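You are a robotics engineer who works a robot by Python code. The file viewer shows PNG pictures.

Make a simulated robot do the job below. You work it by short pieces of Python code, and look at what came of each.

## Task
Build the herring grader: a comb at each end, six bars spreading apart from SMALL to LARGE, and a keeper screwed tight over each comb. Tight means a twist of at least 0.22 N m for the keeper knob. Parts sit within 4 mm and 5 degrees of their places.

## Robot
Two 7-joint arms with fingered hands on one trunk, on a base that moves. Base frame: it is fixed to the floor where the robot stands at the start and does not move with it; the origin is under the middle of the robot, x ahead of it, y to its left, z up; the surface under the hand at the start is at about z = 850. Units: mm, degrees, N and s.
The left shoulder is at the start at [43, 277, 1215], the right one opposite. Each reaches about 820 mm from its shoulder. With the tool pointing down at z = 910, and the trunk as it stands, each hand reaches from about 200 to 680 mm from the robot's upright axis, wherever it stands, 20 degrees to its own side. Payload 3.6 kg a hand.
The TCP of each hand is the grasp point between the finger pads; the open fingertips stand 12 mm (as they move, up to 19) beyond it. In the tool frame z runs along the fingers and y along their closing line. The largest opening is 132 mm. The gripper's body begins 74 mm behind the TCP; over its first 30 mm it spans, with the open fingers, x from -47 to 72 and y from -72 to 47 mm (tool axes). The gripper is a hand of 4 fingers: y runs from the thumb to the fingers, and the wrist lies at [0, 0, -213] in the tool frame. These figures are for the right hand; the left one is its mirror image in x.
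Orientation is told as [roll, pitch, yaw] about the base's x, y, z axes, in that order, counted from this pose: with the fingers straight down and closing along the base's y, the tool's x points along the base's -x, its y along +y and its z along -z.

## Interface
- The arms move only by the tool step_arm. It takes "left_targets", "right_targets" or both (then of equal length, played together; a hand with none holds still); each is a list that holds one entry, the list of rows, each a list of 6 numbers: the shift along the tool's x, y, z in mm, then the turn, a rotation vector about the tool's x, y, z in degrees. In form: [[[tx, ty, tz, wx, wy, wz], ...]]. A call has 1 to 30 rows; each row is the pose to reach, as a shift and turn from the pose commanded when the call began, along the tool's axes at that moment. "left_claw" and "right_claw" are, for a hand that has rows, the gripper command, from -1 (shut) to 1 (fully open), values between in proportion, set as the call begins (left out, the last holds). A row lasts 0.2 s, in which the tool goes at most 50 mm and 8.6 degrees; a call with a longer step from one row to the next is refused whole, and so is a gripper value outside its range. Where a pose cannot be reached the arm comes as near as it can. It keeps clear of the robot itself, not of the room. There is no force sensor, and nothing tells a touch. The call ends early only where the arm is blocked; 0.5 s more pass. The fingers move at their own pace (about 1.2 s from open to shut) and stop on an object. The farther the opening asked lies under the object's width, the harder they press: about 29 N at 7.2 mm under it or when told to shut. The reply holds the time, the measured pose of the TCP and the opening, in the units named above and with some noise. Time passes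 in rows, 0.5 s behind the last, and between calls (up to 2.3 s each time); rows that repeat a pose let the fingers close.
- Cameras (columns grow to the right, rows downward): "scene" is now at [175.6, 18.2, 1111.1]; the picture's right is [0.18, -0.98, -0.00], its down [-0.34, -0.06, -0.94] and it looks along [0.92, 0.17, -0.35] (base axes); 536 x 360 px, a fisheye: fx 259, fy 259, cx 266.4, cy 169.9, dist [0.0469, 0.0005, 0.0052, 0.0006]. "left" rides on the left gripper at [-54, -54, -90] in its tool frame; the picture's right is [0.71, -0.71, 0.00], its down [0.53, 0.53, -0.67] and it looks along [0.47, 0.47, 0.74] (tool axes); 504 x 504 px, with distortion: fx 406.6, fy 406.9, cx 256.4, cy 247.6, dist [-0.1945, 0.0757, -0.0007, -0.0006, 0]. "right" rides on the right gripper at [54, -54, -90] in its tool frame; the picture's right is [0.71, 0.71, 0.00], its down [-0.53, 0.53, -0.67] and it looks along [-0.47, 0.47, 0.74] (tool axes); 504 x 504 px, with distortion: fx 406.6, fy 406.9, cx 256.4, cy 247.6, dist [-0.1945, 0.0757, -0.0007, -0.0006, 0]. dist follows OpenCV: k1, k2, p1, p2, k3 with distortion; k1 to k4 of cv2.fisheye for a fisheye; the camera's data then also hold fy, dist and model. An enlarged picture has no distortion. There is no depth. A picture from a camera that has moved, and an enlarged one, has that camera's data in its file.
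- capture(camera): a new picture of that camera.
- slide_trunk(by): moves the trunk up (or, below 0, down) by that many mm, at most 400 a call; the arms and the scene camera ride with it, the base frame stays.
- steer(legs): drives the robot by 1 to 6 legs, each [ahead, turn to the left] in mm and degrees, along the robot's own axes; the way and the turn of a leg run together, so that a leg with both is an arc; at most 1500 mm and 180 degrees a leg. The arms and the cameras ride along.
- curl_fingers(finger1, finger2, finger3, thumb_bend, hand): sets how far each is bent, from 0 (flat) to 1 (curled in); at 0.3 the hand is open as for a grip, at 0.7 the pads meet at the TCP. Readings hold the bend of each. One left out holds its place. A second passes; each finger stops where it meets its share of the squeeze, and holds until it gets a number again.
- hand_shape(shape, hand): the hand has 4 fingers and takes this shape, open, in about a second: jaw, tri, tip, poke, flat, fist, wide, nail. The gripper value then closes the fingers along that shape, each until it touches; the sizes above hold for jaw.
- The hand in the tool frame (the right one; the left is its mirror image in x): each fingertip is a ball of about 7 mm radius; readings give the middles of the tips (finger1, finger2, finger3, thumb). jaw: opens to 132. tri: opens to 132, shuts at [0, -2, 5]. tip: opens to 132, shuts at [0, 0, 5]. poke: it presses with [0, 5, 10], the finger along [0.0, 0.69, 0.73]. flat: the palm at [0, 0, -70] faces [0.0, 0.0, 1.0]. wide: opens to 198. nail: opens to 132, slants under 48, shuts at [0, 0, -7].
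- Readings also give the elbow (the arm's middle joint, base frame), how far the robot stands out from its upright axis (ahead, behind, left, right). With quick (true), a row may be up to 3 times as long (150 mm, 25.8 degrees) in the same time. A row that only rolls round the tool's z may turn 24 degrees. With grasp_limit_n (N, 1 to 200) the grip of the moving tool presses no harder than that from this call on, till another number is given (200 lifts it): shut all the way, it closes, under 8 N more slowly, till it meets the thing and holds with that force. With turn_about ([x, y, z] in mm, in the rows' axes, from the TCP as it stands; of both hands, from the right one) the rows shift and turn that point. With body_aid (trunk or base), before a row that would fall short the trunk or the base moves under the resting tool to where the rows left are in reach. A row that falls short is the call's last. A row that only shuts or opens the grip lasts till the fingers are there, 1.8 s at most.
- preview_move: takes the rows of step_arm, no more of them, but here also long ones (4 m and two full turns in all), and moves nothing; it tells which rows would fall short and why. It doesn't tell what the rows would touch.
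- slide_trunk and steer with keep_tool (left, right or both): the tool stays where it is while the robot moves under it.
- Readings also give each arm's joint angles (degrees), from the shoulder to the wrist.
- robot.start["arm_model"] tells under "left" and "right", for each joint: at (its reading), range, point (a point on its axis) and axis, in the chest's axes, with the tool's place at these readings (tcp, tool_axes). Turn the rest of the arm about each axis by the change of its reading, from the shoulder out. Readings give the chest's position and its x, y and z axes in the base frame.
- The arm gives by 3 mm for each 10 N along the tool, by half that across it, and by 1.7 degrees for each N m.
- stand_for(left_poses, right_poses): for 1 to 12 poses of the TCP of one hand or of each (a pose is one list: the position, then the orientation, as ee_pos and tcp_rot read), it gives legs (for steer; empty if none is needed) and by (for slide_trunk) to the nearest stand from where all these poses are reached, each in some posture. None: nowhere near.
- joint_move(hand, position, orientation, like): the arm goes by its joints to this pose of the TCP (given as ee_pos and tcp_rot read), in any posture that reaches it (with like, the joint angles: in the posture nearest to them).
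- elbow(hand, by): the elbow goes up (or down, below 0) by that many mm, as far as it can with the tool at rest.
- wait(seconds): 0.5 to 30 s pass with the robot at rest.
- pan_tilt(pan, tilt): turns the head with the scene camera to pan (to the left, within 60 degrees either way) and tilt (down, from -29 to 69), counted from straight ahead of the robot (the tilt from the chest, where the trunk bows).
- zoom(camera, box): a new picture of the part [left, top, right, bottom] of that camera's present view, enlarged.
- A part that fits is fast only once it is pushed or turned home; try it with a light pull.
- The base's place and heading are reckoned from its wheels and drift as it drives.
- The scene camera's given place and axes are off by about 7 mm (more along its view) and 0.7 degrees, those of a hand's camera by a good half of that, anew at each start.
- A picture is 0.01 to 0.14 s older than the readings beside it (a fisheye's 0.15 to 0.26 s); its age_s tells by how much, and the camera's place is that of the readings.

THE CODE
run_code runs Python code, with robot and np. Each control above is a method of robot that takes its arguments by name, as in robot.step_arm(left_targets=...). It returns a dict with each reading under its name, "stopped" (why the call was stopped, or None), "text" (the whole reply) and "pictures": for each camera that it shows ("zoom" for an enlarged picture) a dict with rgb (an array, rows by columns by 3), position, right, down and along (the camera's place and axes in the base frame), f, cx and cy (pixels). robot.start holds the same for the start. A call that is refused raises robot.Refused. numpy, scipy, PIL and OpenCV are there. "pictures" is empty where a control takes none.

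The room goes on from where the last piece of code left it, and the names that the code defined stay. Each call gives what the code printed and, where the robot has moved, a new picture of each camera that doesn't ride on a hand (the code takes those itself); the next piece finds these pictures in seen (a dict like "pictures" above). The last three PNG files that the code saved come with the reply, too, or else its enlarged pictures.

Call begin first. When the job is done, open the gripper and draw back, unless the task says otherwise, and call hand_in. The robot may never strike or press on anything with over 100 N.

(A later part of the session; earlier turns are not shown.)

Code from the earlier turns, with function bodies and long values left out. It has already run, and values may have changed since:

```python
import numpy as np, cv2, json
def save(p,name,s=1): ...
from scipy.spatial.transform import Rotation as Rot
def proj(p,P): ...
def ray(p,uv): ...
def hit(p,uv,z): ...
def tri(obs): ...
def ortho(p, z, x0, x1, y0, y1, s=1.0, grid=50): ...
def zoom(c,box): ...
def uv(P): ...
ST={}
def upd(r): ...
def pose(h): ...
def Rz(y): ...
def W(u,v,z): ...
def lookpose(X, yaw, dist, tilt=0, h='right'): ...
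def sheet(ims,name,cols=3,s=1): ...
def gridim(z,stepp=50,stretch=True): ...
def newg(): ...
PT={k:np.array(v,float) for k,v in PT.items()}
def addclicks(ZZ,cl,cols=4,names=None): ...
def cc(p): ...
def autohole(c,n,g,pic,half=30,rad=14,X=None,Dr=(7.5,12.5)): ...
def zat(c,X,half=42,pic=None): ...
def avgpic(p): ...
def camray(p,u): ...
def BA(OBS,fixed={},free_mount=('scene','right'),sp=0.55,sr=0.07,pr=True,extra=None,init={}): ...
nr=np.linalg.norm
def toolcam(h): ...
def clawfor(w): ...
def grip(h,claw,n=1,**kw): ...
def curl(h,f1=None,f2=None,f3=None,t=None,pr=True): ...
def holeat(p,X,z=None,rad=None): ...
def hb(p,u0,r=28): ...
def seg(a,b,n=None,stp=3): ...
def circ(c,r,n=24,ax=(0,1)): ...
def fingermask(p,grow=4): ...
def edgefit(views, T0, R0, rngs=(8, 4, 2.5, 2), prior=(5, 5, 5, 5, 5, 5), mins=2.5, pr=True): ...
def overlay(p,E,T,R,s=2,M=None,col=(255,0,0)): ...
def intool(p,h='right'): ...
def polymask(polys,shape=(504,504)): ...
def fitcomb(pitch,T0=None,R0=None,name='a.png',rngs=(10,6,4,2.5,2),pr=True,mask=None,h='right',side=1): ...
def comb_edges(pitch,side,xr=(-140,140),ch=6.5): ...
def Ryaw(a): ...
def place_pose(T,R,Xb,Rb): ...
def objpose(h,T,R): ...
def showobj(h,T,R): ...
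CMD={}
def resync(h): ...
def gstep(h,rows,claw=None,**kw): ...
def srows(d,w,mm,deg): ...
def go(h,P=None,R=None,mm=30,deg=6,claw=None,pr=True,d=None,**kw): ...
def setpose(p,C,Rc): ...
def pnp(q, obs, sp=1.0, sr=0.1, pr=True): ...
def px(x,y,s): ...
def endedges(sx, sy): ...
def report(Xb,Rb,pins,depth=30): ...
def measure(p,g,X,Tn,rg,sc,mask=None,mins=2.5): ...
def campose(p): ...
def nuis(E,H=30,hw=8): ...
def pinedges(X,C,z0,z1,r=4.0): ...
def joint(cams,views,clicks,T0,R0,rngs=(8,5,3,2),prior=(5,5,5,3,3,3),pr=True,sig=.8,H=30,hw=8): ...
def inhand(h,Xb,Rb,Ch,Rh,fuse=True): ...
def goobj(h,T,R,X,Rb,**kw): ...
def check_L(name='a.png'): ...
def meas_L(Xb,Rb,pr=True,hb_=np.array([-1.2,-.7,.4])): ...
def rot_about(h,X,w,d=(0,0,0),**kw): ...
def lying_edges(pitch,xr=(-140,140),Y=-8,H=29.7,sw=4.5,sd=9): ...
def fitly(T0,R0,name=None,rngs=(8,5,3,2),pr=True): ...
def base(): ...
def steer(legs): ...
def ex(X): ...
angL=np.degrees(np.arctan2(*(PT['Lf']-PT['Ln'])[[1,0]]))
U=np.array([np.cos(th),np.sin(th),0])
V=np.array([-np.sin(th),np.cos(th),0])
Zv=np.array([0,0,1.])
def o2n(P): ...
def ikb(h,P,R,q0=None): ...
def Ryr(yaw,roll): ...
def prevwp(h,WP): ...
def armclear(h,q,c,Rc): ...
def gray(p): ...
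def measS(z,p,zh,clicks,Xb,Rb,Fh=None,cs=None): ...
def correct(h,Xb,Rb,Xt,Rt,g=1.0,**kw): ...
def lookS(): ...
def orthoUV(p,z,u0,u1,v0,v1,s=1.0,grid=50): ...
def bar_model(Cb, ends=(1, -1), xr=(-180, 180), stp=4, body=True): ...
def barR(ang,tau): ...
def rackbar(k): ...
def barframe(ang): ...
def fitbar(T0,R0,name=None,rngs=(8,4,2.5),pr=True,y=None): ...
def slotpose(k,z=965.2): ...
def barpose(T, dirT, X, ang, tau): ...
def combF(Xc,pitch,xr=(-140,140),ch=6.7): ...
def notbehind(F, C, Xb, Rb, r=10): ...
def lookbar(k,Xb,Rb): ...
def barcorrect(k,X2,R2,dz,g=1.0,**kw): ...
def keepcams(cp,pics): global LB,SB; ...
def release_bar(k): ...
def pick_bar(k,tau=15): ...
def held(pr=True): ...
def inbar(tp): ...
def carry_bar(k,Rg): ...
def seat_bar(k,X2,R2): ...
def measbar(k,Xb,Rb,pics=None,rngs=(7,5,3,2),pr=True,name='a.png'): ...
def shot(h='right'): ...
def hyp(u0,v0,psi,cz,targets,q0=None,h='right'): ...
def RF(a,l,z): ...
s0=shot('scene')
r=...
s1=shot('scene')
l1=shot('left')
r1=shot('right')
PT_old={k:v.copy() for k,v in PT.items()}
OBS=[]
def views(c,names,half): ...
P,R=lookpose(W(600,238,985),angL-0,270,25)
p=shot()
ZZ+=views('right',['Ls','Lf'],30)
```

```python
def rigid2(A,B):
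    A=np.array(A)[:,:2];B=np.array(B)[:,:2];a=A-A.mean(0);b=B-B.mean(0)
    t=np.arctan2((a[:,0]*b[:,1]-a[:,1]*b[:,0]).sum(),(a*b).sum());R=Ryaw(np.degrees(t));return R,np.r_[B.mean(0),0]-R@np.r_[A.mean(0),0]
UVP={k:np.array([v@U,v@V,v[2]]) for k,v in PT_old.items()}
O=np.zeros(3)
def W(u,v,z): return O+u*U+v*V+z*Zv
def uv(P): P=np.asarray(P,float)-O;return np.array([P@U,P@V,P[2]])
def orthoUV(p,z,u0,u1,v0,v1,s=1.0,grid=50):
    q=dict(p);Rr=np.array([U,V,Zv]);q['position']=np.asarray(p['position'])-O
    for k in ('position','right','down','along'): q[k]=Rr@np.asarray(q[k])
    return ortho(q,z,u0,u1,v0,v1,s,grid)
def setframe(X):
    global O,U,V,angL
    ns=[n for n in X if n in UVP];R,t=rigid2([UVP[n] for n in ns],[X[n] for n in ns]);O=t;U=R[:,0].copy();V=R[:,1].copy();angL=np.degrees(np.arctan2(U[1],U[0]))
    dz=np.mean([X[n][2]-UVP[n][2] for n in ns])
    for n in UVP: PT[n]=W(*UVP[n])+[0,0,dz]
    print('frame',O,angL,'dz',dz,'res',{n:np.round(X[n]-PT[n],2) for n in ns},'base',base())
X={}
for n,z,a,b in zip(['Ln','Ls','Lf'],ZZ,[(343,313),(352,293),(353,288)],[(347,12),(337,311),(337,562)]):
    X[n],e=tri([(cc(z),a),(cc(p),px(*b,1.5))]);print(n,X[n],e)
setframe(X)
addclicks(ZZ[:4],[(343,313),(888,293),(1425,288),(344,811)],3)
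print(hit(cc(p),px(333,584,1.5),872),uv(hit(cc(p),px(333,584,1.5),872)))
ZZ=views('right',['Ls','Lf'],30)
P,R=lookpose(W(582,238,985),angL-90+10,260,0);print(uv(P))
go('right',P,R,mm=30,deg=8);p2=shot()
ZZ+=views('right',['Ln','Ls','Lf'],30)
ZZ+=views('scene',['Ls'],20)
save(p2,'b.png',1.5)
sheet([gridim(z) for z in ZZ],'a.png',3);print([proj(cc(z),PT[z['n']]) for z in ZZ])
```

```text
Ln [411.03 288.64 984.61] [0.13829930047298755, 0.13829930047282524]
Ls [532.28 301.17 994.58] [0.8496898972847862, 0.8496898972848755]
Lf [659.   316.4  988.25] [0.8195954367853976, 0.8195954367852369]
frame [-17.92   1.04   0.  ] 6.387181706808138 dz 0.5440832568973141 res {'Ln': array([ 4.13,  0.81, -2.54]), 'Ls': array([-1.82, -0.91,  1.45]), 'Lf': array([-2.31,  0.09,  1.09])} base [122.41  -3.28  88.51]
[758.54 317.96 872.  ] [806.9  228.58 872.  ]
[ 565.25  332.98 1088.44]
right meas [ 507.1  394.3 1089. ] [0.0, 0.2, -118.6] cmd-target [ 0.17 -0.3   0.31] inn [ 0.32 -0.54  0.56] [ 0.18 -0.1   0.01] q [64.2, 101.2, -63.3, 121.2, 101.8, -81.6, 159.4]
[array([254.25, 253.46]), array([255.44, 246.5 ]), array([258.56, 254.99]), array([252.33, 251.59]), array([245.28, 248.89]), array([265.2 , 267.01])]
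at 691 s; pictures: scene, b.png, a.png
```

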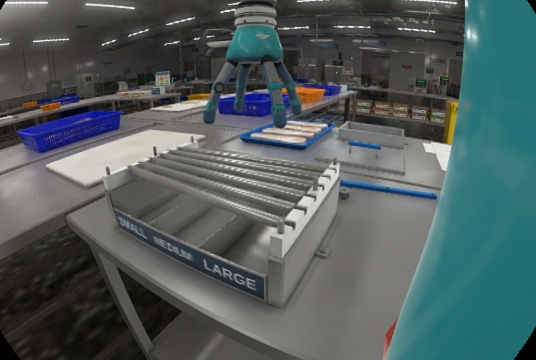

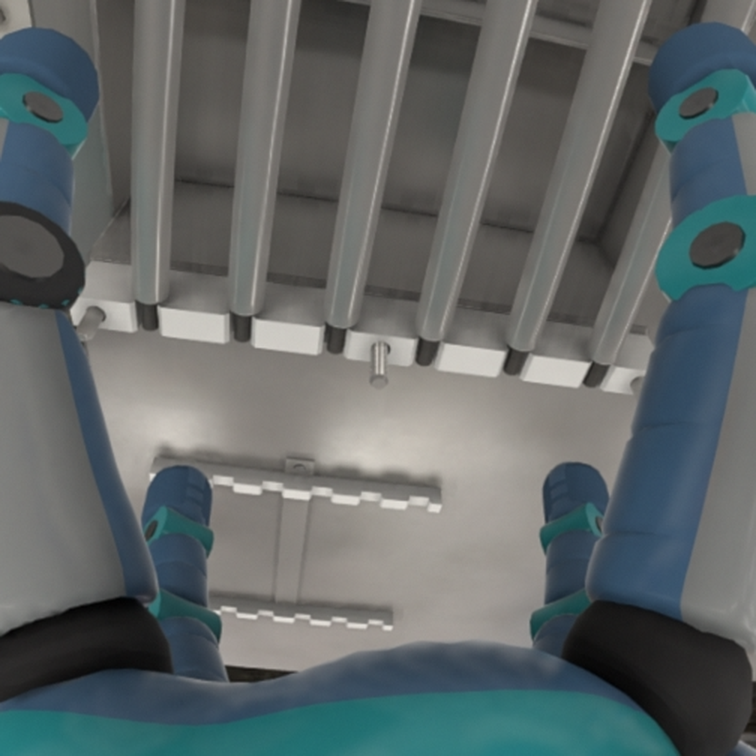

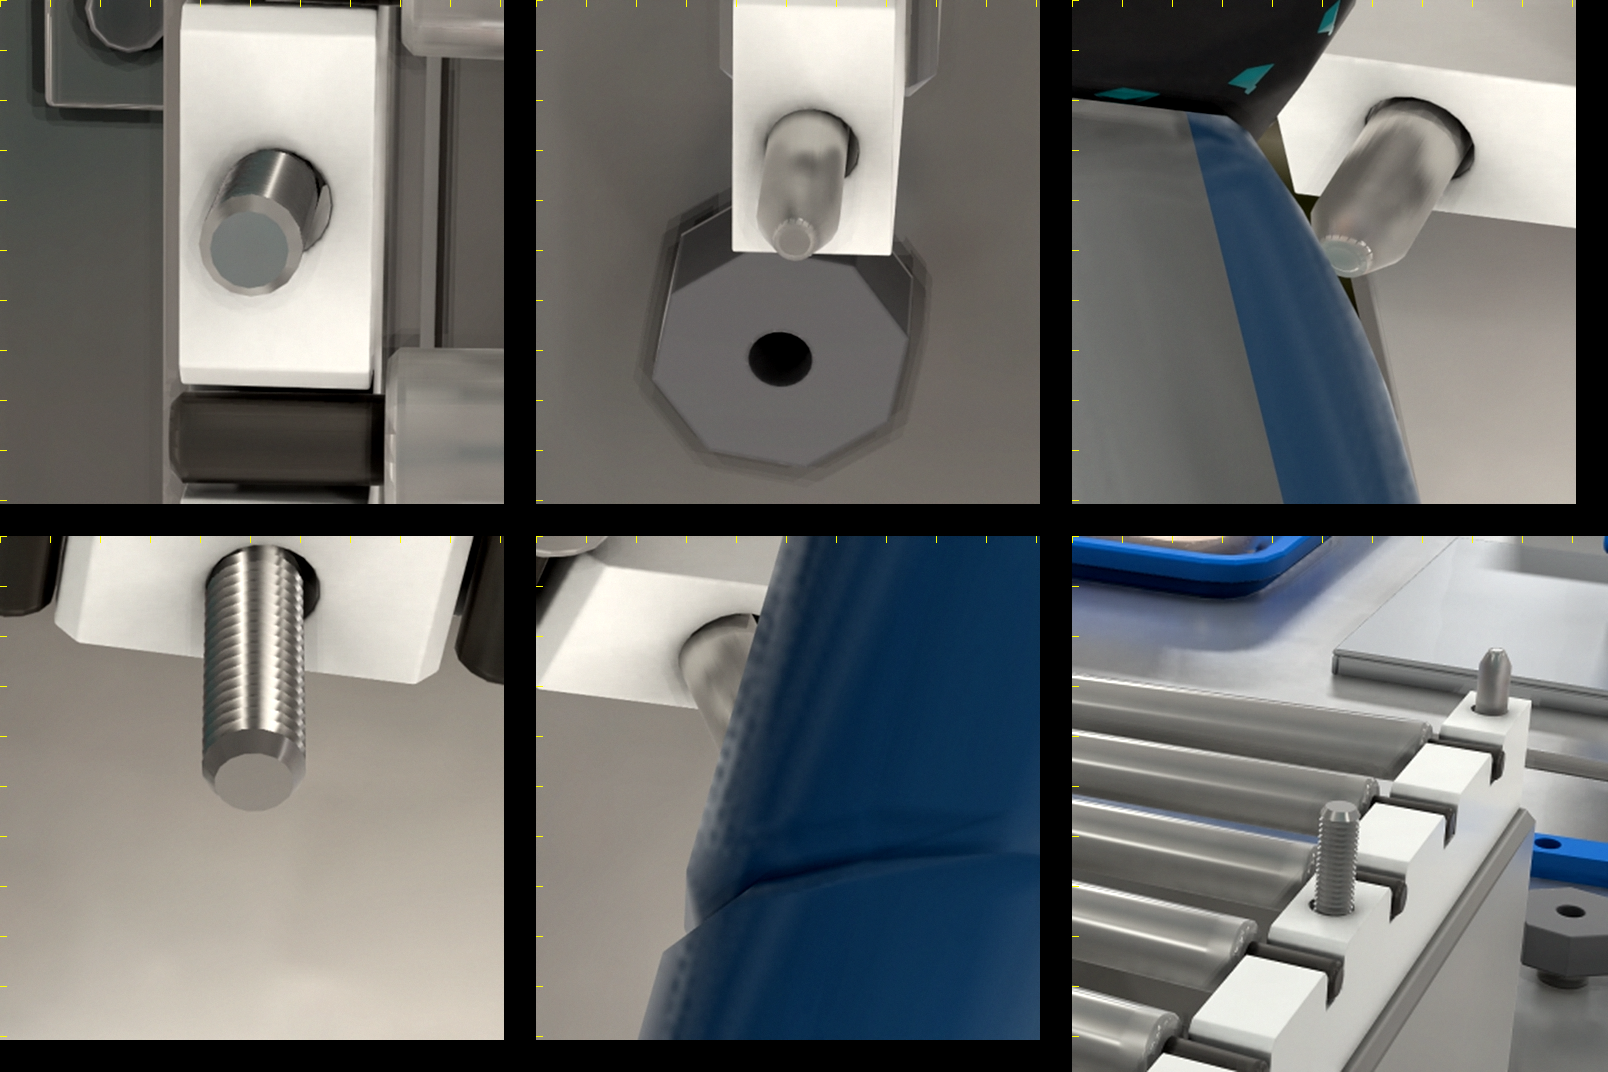

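```python
addclicks_=lambda z,n,u:OBS.append((z,n,np.array(u,float)))
for z,n,u in [(ZZ[0],'Ls',(249,250)),(ZZ[1],'Lf',(259,241)),(ZZ[1],'N1',(244,359)),(ZZ[2],'Ln',(275,258)),(ZZ[3],'Ls',(253,246)),(ZZ[5],'Ls',(268,269)),(ZZ[5],'Lf',(424,114)),(ZZ[5],'N1',(499,375)),(ZZ[5],'K1a',(476,307))]: addclicks_(z,n,u)
PT['N1']=W(806.9,228.6,872);PT['K1a']=W(883,251,860);PT['K1b']=W(898,124,860);PT['K1c']=W(913,-3,860)
ZZ=[]
def holes(names,half=30):
    p=shot();g=newg()
    for n in names:
        z,u,D=autohole('right',n,g,p,half,Dr=(6,12.5));ZZ.append(z);print(n,u,D)
        if u is not None: OBS.append((z,n,u))
    return p
P,R=lookpose(W(880,140,860),angL+5,330,5);print(uv(P))
go('right',W(620,260,1100),Rz(-70),mm=30,deg=8,pr=False)
go('right',P,R,mm=30,deg=8);p1=holes(['N1','K1a','K1b','K1c'])
ZZ+=views('right',[],30)
P,R=lookpose(W(880,170,860),angL+80,280,0);print(uv(P))
go('right',P,R,mm=30,deg=8);p2=holes(['N1','K1a','K1b','K1c'])
sheet([p1,p2],'b.png',2,1.5)
sheet([gridim(z) for z in ZZ],'a.png',4,.9)
```

```text
[ 751.61  128.77 1027.39]
right meas [ 713.   214.6 1025.4] [-3.5, 3.9, -33.7] cmd-target [-0.78  0.91 -0.91] inn [-1.71  1.98 -1.99] [0.24 0.28 0.02] q [63.1, 135.3, -102.0, 112.8, 114.8, -57.6, 17.0]
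N1 [246.31 249.72] 9.573795731702537
K1a [251.41 256.66] 10.000962017872357
K1b [257.39 258.21] 9.449503695778784
K1c [264.48 256.08] 10.091795603112352
[860.94  61.92 978.32]
right meas [831.2 159.8 978.8] [0.2, -0.1, 41.5] cmd-target [0.21 0.74 0.25] inn [0.41 1.44 0.48] [0.22 0.06 0.11] q [76.3, 132.0, -126.2, 90.3, 117.8, -51.6, -80.3]
N1 [261.29 256.78] 9.623723274976031
K1a [250.48 256.02] 9.451277911122142
K1b [254.49 277.02] 9.544511105167677
K1c None None
at 699 s; pictures: scene, b.png, a.png
```

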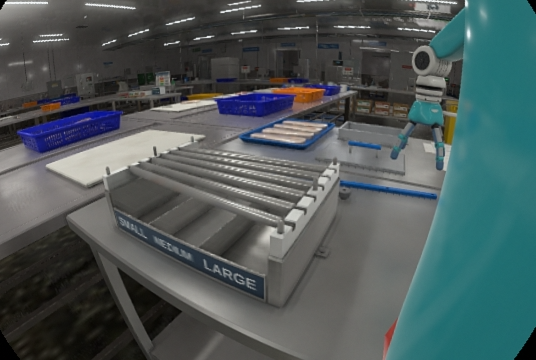

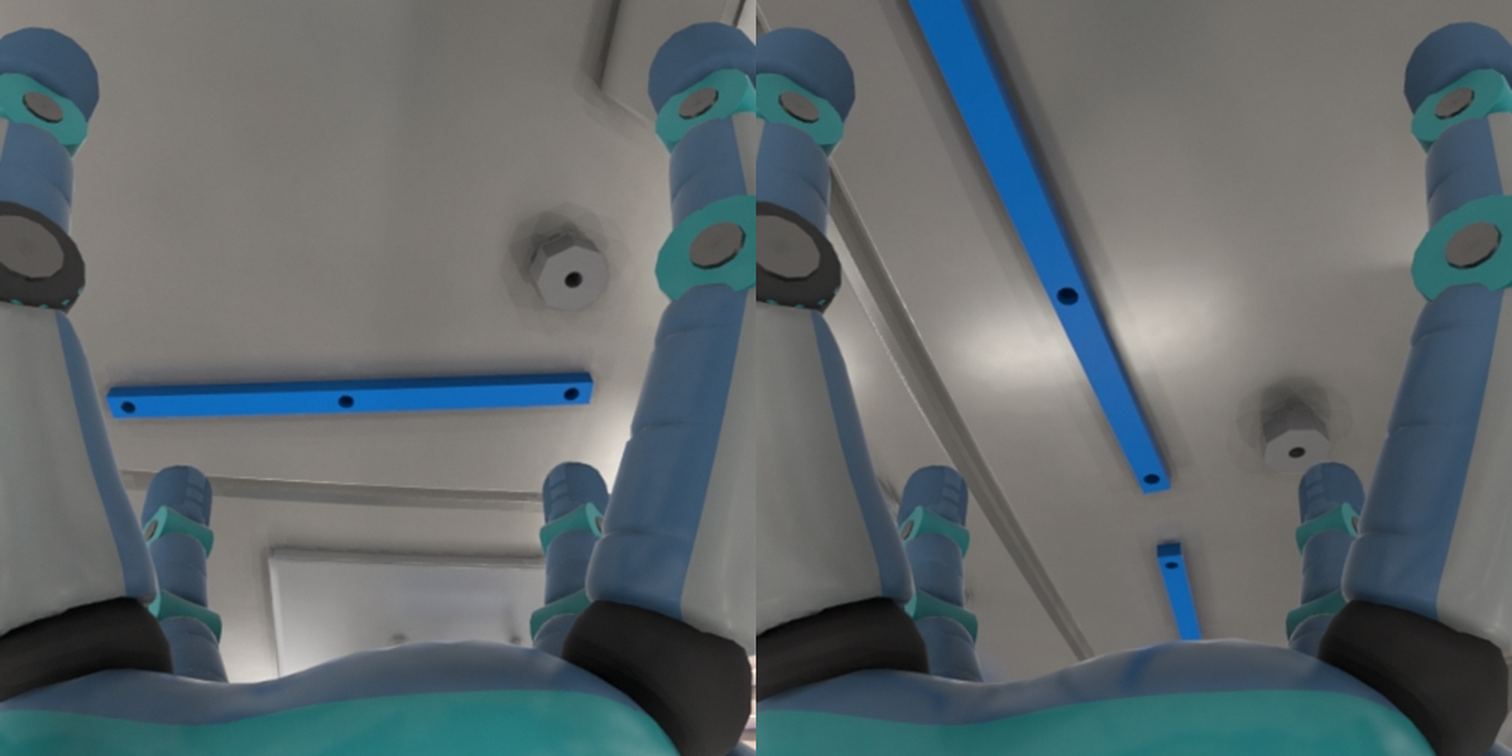

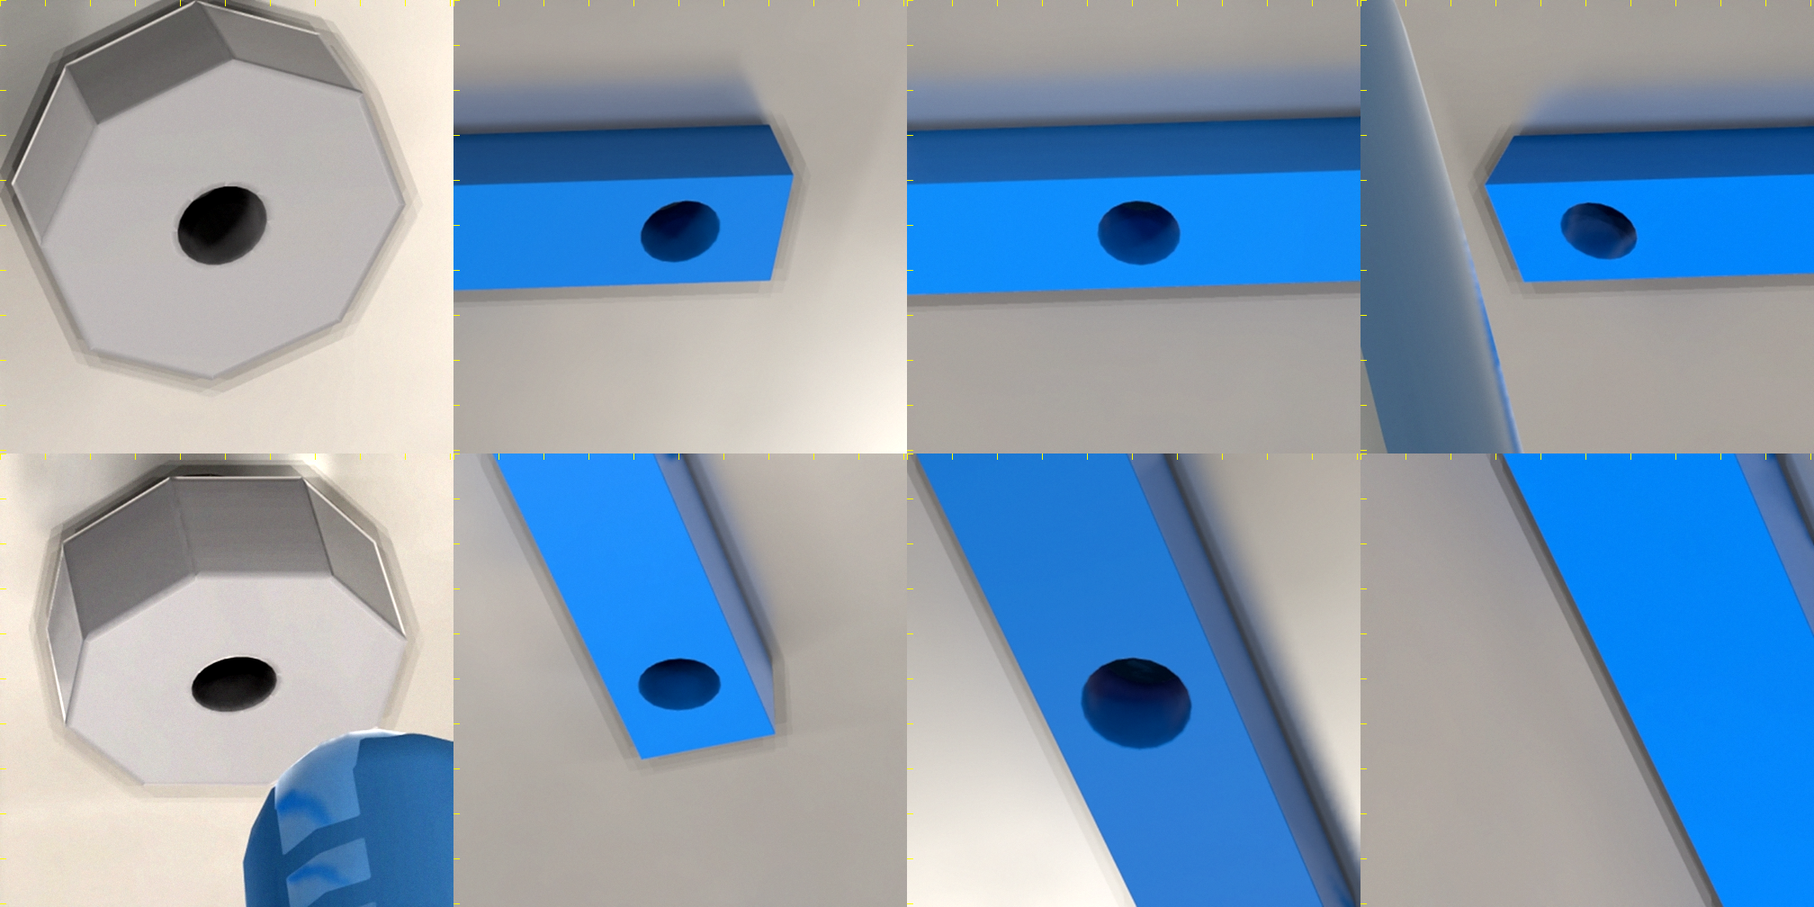

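```python
def extra(X):
    r=[(nr((X['Lf']-X['Ln'])[:2])-256)/.2,(X['Lf'][2]-X['Ln'][2])/.2,(X['Ls'][2]-X['Ln'][2]-6)/.2,*(((X['Lf']+X['Ln'])/2-X['Ls'])[:2]/.2),(X['Ls'][2]-992.6)/.7]
    r+=[*(((X['K1a']+X['K1c'])/2-X['K1b'])/.2),(X['K1a'][2]-X['K1c'][2])/.2,(nr(X['K1a']-X['K1c'])-256)/.3]
    d=(X['Lf']-X['Ln'])/256;r+=[*((X['Ss']-X['Ls']-380*np.cross(Zv,d))/1.)]
    return r
B=BA(OBS,free_mount=(),extra=extra,init={n:PT[n] for n in ('K1c','Ss')})
setframe({n:B['X'][n] for n in ('Ln','Ls','Lf','Ss')})
for n in ('N1','K1a','K1b','K1c'): PT[n]=B['X'][n];print(n,uv(PT[n]))
def bpic(z): return setpose(z,*B['cam'][z['g']])
# knob corners
s=.9
z=bpic(ZZ[0]);top=[(97,124),(233,58),(361,93),(405,204),(342,320),(213,378),(88,347),(42,243)]
C=np.array([hit(z,px(*u,s),PT['N1'][2]) for u in top])-PT['N1'];print(np.hypot(C[:,0],C[:,1]),np.degrees(np.arctan2(C[:,1],C[:,0])))
def drop(z,Xtop,u):
    d=ray(z,u);o=np.asarray(z['position']);t=((Xtop-o)[:2]@d[:2])/(d[:2]@d[:2]);return Xtop[2]-(o+t*d)[2]
print('head height',[drop(z,C[i]+PT['N1'],px(*u,s)) for i,u in ((0,(67,66)),(1,(197,2)),(7,(13,183)))])
z=bpic(ZZ[1]);a=hit(z,px(793-453.6,175,s),PT['K1a'][2]);b=hit(z,px(771-453.6,281,s),PT['K1a'][2]);print('keeper width',nr(a-b),'end',nr((a+b)/2-PT['K1a']),'thick',drop(z,a,px(769-453.6,125,s)))
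```

```text
obs rms 0.4662726803311295 noise rms [0.37 0.34 0.27 0.02 0.04 0.02] bad []
K1a [832.97 350.27 860.23] [884.46 252.4  860.23] sd [0.48 0.44 0.47]
K1b [862.19 225.71 860.31] [899.64 125.37 860.31] sd [0.47 0.4  0.5 ]
K1c [891.47 101.18 860.24] [914.88  -1.64 860.24] sd [0.53 0.44 0.49]
Lf [661.08 316.66 986.39] [709.9  238.13 986.39] sd [0.37 0.34 0.34]
Ln [406.99 286.61 986.44] [454.03 236.53 986.44] sd [0.35 0.34 0.33]
Ls [534.03 301.64 992.58] [581.96 237.33 992.58] sd [0.34 0.31 0.32]
N1 [758.2  318.05 873.39] [806.57 228.71 873.39] sd [0.44 0.39 0.45]
Ss [489.78 678.51 992.27] [579.92 616.79 992.27] sd [0.75 1.   0.64]
frame [-16.26  -2.63   0.  ] 6.708077922063471 dz -0.16277527923813295 res {'Ln': array([ 0.04,  0.08, -0.  ]), 'Ls': array([-0.04,  0.15,  0.16]), 'Lf': array([-0.11,  0.22, -0.06]), 'Ss': array([ 0.11, -0.45, -0.09])} base [121.17  -0.12  88.19]
N1 [806.61 228.03 873.39]
K1a [884.64 251.28 860.23]
K1b [899.11 124.17 860.31]
K1c [913.64  -2.93 860.24]
[18.02 18.05 17.87 17.96 17.99 17.77 17.74 17.72] [-116.53 -161.42  154.04  108.62   64.33   19.28  -27.33  -72.55]
head height [np.float64(13.25749551083311), np.float64(13.248423689731908), np.float64(13.264471310570912)]
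keeper width 15.986766556079214 end 12.132007721412677 thick 9.779734775946622
at 699 s; pictures: none, as the robot has not moved
```

```python
def kyaw(a,c): d=PT[c]-PT[a];return np.degrees(np.arctan2(d[1],d[0]))
yK=kyaw('K1a','K1c');print(yK)
upd(robot.hand_shape(shape='tip',hand='right'))
go('right',PT['K1b']+[0,0,110],Rz(yK),mm=25,deg=8,claw=clawfor(36))
go('right',PT['K1b']+[0,0,30],mm=15)
ZZ=[];p=holes(['K1b','K1c'],40)
for z in ZZ:
    if z['ell']: print(z['n'],hit(cc(avgpic(z)),z['ell'][0],860.2)-PT[z['n']])
print(ST['right_fingertips'],ST['right_gripper_width'],uv(ST['right_elbow']))
zs=zat('scene',PT['K1b']+[0,0,15],40,cc(shot('scene')))
sheet([p]+ZZ+[zs],'a.png',4,.9)
```

```text
-76.78294730804203
right meas [863.8 223.5 970.8] [-0.1, 0.0, -76.9] cmd-target [ 1.02 -1.4   0.31] inn [ 1.61 -2.21  0.49] [-0.02  0.1  -0.12] q [61.8, 116.2, -118.1, 75.1, 134.9, -50.9, 30.9]
right meas [861.8 225.2 889.5] [-0.1, 0.0, -76.9] cmd-target [-0.16 -0.21 -0.33] inn [-0.39 -0.51 -0.81] [-0.01  0.06 -0.07] q [52.0, 103.3, -124.4, 68.9, 154.6, -39.5, 19.6]
K1b [241.17 248.45] 9.453705245192513
K1c None None
K1b [-0.65  0.42 -0.11]
[[95.4, 0.5, -8.8], [0.1, 24.1, 4.7], [-95.1, -0.4, -9.6], [-0.5, -24.9, 4.9]] 36.3 [ 709.3    44.38 1309.1 ]
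at 706 s; pictures: scene, a.png
```

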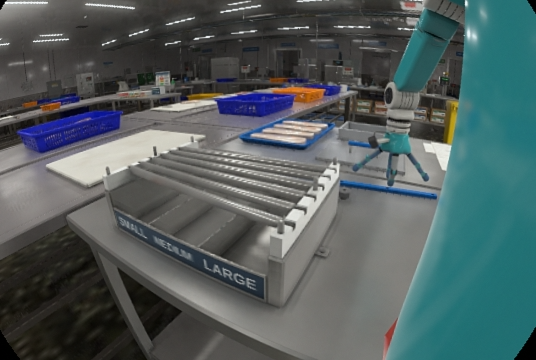

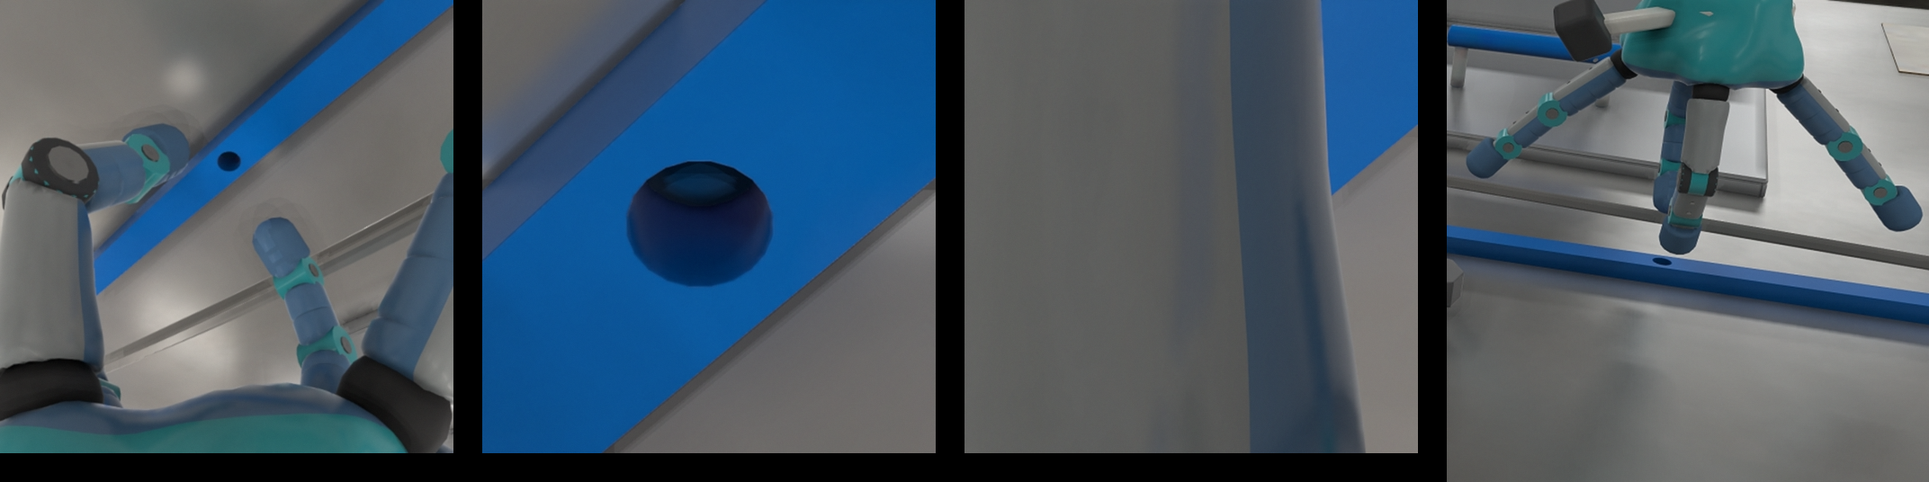

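```python
upd(robot.elbow(hand='right',by=-70));resync('right');print(ST['right_joint angles'],uv(ST['right_elbow']))
go('right',PT['K1b']+[0,0,12],Rz(yK),mm=8)
go('right',[*PT['K1b'][:2],861.0],Rz(yK),mm=3)
print(ST['right_fingertips'])
def keeper_in_tool(h='right'):
    p=shot(h);z=zoom(h,[150,110,370,330]);z['cam']=h;z['P'],z['R']=pose(h);return p,z
p0,z0=keeper_in_tool()
zs=zat('scene',PT['K1b']+[0,0,5],14,cc(shot('scene')))
sheet([p0,z0,zs],'a.png',3,1.1)
```

```text
[-38.3, 88.1, 2.2, 67.7, 106.8, -59.4, 42.6] [ 716.98  -46.13 1245.5 ]
right meas [863.2 225.5 872. ] [-0.1, 0.0, -76.9] cmd-target [ 0.51 -0.11 -0.16] inn [ 1.01 -0.21 -0.31] [-0.02  0.1  -0.12] q [-33.2, 85.7, -1.6, 65.6, 104.5, -59.5, 42.2]
right meas [862.4 225.1 863.4] [0.2, 0.2, -76.8] cmd-target [ 0.07 -0.21  0.81] inn [ 0.21 -0.61  2.4 ] [ 0.24 -0.15 -0.02] q [-32.1, 84.6, -2.7, 65.6, 103.2, -58.4, 42.6]
[[95.4, 0.5, -8.8], [0.1, 24.1, 4.7], [-95.1, -0.4, -9.6], [-0.5, -24.9, 4.9]]
at 712 s; pictures: scene, a.png
```

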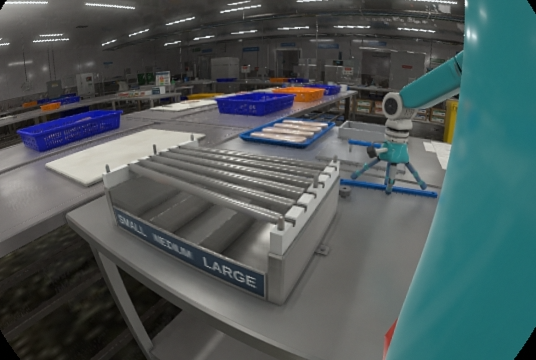

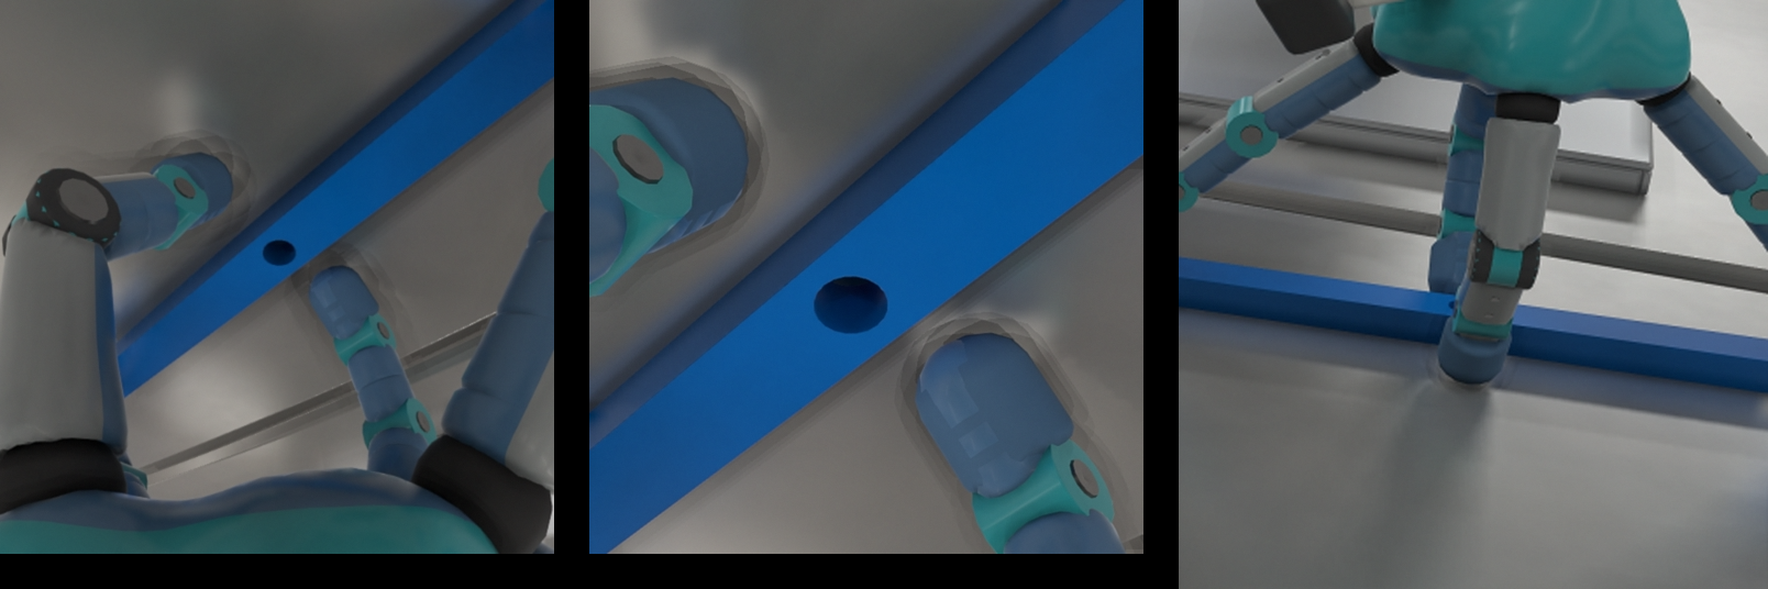

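```python
def kedges(Xb,Rb,C,xr=(-141,141)):
    c=Rb.T@(np.asarray(C)-Xb);E=[seg([-139,y,0],[139,y,0],stp=2.5) for y in (-8,8)]+[circ([x,0,0],4.65,28) for x in (-128,0,128)]
    E+=[seg([s*140,-7,0],[s*140,7,0],stp=1.5) for s in (-1,1)]
    if abs(c[1])>12: s=np.sign(c[1]);E.append(seg([-139,8*s,-10],[139,8*s,-10],stp=2.5))
    if abs(c[0])>145:
        s=np.sign(c[0]);E+=[seg([s*140,-7,-10],[s*140,7,-10],stp=1.5)]+[seg([s*140,y,-1],[s*140,y,-9],stp=1.5) for y in (-8,8)]
    E=np.vstack(E);return E[(E[:,0]>xr[0])&(E[:,0]<xr[1])]
def kgray(p): im=np.asarray(p['rgb']).astype(float);return im[...,2]-im[...,0]
def kmask(p,grow=3):
    # fingers: teal, or greyish blue (red well above the keeper's)
    im=cv2.GaussianBlur(np.asarray(p['rgb']).astype(np.float32),(0,0),1.2);r,g,b=im[...,0],im[...,1],im[...,2]
    m=((g-r>25)&(g>b-8))|((b-r>18)&(r>.36*b)&(g>.62*b))
    m=cv2.morphologyEx(m.astype(np.uint8),cv2.MORPH_OPEN,np.ones((7,7),np.uint8))
    return cv2.dilate(m,np.ones((2*grow+1,)*2,np.uint8))>0
RK0=np.diag([1.,-1,-1])
def kfit_tool(T0,R0,h='right',pr=False,rngs=(8,5,3,2)):
    p,z=keeper_in_tool(h);C,Rc=toolcam(h)
    vs=[dict(p=intool(q,h),cam='h',sc=sc,E=kedges(T0,R0,C),gray=kgray(q),mask=kmask(q,g),s=1.2) for q,sc,g in ((p,1,3),(z,2.3,6))]
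    T,R,cp,ims=joint({'h':(C,Rc,.001,.0001)},vs,[],T0,R0,rngs=rngs,prior=(5,5,5,5,3,3),pr=pr,H=10)
    print('keeper in tool',T,'rot',np.degrees(Rot.from_matrix(RK0.T@R).as_rotvec()));return T,R,ims
TK,RK,ims=kfit_tool(np.array([0,0,2.]),RK0,pr=True)
sheet(ims,'a.png',2)
```

```text
['hE n205 0.30', 'hE n90 0.19'] clk []
 obj dx [ 0.07 -1.5  -1.48  0.14  0.14  0.14] sd [0.7  0.69 1.21 0.49 0.26 0.15]
 cam h [-0. -0. -0.  0. -0.  0.]
 nuis [ 0.02  0.11 -0.1   0.   -0.    0.05 -0.22 -0.01  0.    0.  ]
keeper in tool [0.07 1.5  3.48] rot [0.14 0.14 0.14]
at 712 s; pictures: a.png
```

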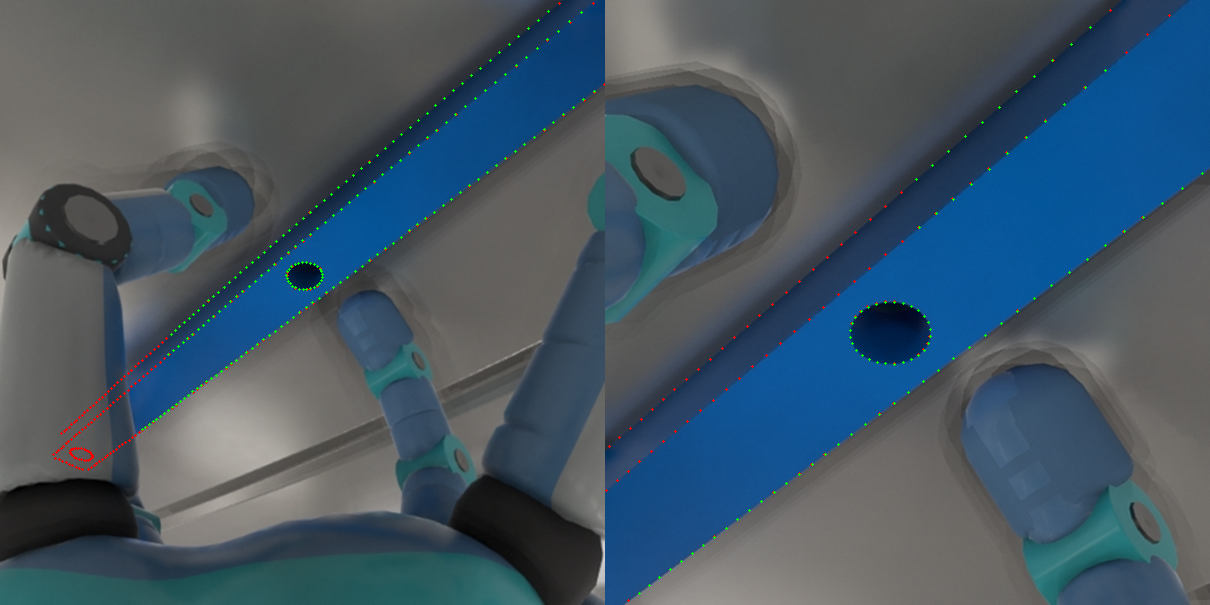

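```python
CMD['right']['contact']=True
go('right',d=[0,0,-1.5],mm=1);print(ST['right_fingertips'])
grip('right',-1,grasp_limit_n=18)
TK,RK,ims0=kfit_tool(TK,RK)
CMD['right']['contact']=False
go('right',d=[0,0,9],mm=2);upd(robot.wait(seconds=2));print(ST['right_fingertips'],ST['right_gripper_width'])
TK,RK,ims=kfit_tool(TK,RK)
zs=zat('scene',PT['K1b']+[0,0,5],45,cc(shot('scene')))
sheet([ims0[1],ims[1],zs],'a.png',3)
```

```text
right meas [862.7 225.3 863.5] [0.1, 0.1, -76.8] cmd-target [0. 0. 0.] inn [ 0.44 -0.2   3.19] [ 0.03 -0.02 -0.01] q [-31.2, 84.4, -3.1, 64.9, 103.0, -59.0, 42.3]
[[95.4, 0.5, -8.8], [0.1, 24.1, 4.7], [-95.1, -0.4, -9.6], [-0.5, -24.9, 4.9]]
grip [862.5 226.7 863.1] [0.1, 0.2, -76.8] w 20.7 [[95.4, 0.5, -8.8], [-0.4, 17.1, 5.1], [-95.1, -0.4, -9.6], [-0.3, -18.0, 5.0]]
keeper in tool [-0.78  1.34  3.8 ] rot [-0.02  0.08  0.16]
right meas [861.3 224.2 868.6] [0.2, 0.1, -76.9] cmd-target [-0.25 -0.34 -0.19] inn [-0.96 -1.3  -0.71] [ 0.06 -0.12 -0.11] q [-33.7, 85.5, -1.4, 66.5, 103.9, -58.5, 42.9]
[[87.8, 0.0, -2.7], [0.0, 13.2, 4.7], [-88.0, 0.7, -3.3], [-0.1, -10.8, 4.6]] 13.6
keeper in tool [-0.76  1.08  3.48] rot [ 0.67 -1.02  0.72]
at 718 s; pictures: scene, a.png
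```

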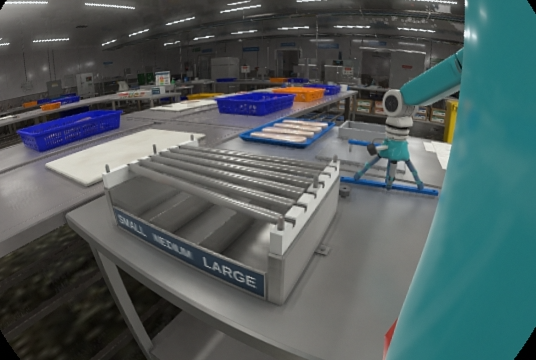

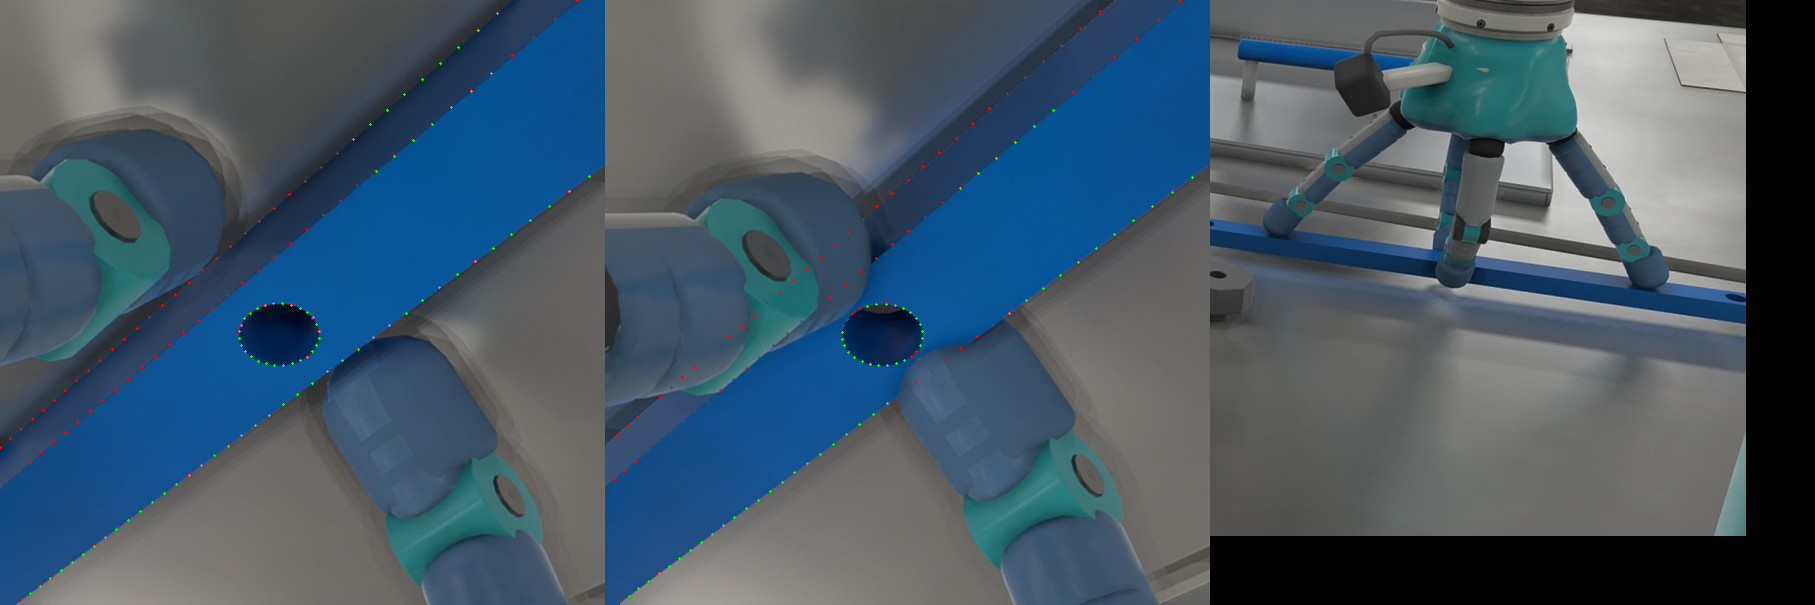

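```python
upd(robot.wait(seconds=6));TK,RK,ims=kfit_tool(TK,RK)
go('right',d=-45*V-10*U,mm=10,pr=False);TK,RK,ims=kfit_tool(TK,RK)
go('right',d=[0,0,8],mm=3,pr=False)
go('right',R=Rz(angL+8),deg=5);TK,RK,ims=kfit_tool(TK,RK);print(ST['right_fingertips'])
P,_=pose('right');ps=cc(shot('scene'))
zs=zat('scene',P,8,ps);zs2=zat('scene',P,30,ps)
sheet([ims[1],zs,zs2],'a.png',3)
```

```text
keeper in tool [-0.81  1.1   3.7 ] rot [ 0.61 -1.23  0.87]
keeper in tool [-0.78  0.51  3.91] rot [-1.21 -0.84  0.59]
right meas [857.4 180.3 876.8] [-0.1, 0.0, 14.8] cmd-target [ 0.06  0.48 -0.04] inn [ 0.13  1.02 -0.08] [-0.1  -0.03  0.09] q [-48.5, 80.8, 14.5, 72.5, 99.7, -59.8, -49.2]
keeper in tool [-0.77  0.68  3.91] rot [-0.79 -0.46  0.38]
[[87.2, -0.4, -2.3], [-1.0, 12.2, 3.7], [-87.5, -0.8, -1.9], [0.3, -11.3, 4.5]]
at 732 s; pictures: scene, a.png
```

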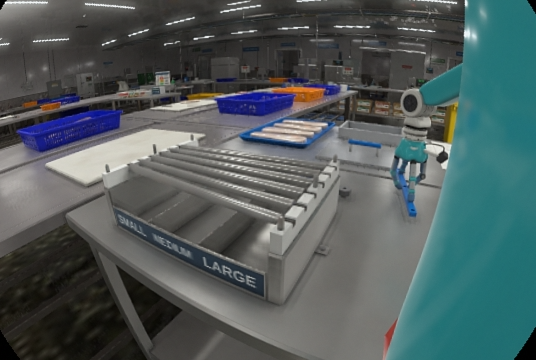

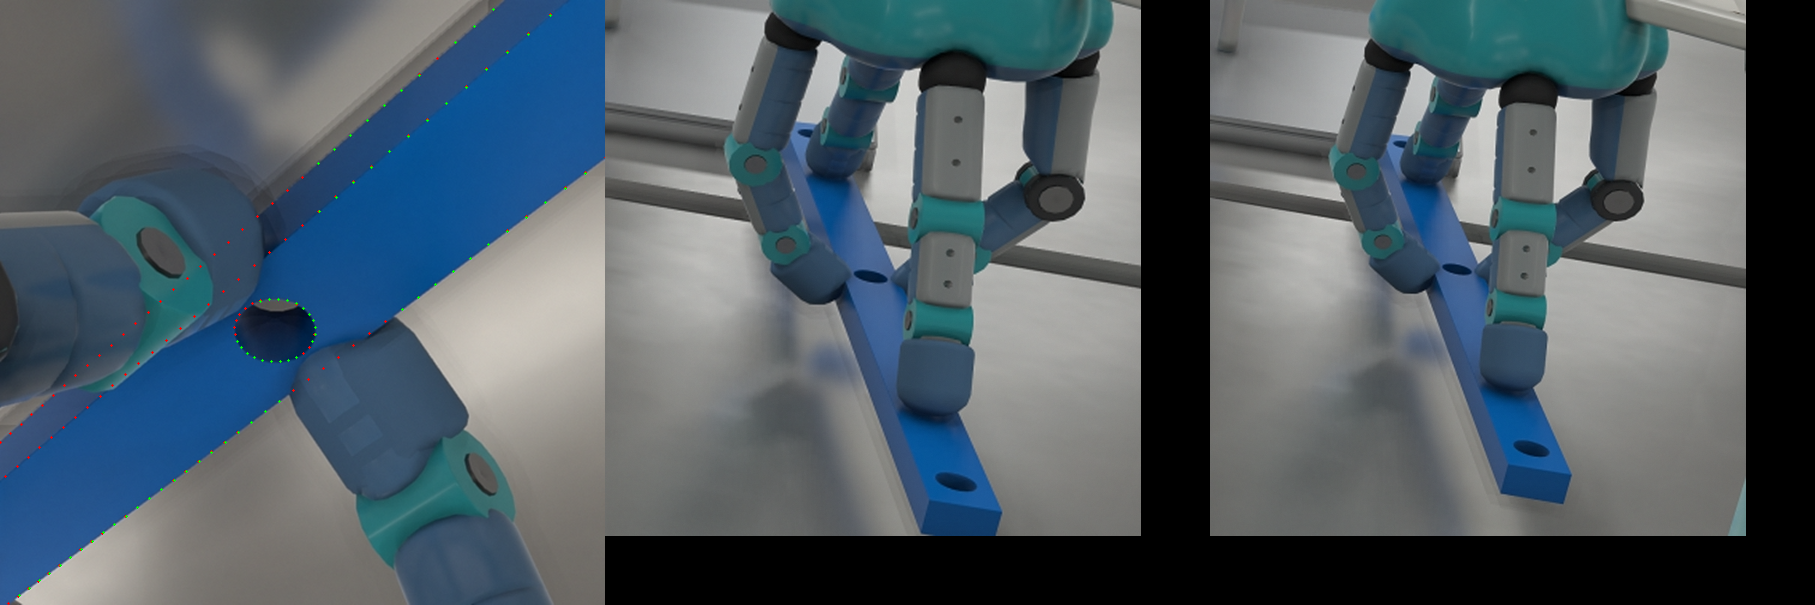

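```python
go('right',d=[0,0,-8],mm=3,pr=False)
for i in range(3):
    upd(robot.wait(seconds=10));TK,RK,ims=kfit_tool(TK,RK);print(ST['time'],ST['right_fingertips'],ST['right_gripper_width'])
sheet(ims,'a.png',2)
```

```text
keeper in tool [-0.78  0.8   3.97] rot [-0.42 -0.59  0.47]
743.5 [[87.2, -0.4, -2.3], [0.4, 12.1, 5.3], [-87.5, -0.8, -1.9], [0.3, -11.3, 4.5]] 12.9
keeper in tool [-0.77  0.93  3.98] rot [-0.29 -0.59  0.47]
753.5 [[87.2, -0.4, -2.3], [0.4, 12.1, 5.3], [-87.5, -0.8, -1.9], [0.3, -11.3, 4.5]] 12.4
keeper in tool [-0.79  0.94  4.01] rot [-0.31 -0.55  0.45]
763.5 [[87.2, -0.4, -2.3], [0.4, 12.1, 5.3], [-87.5, -0.8, -1.9], [0.3, -11.3, 4.5]] 12.4
at 764 s; pictures: scene, a.png
```

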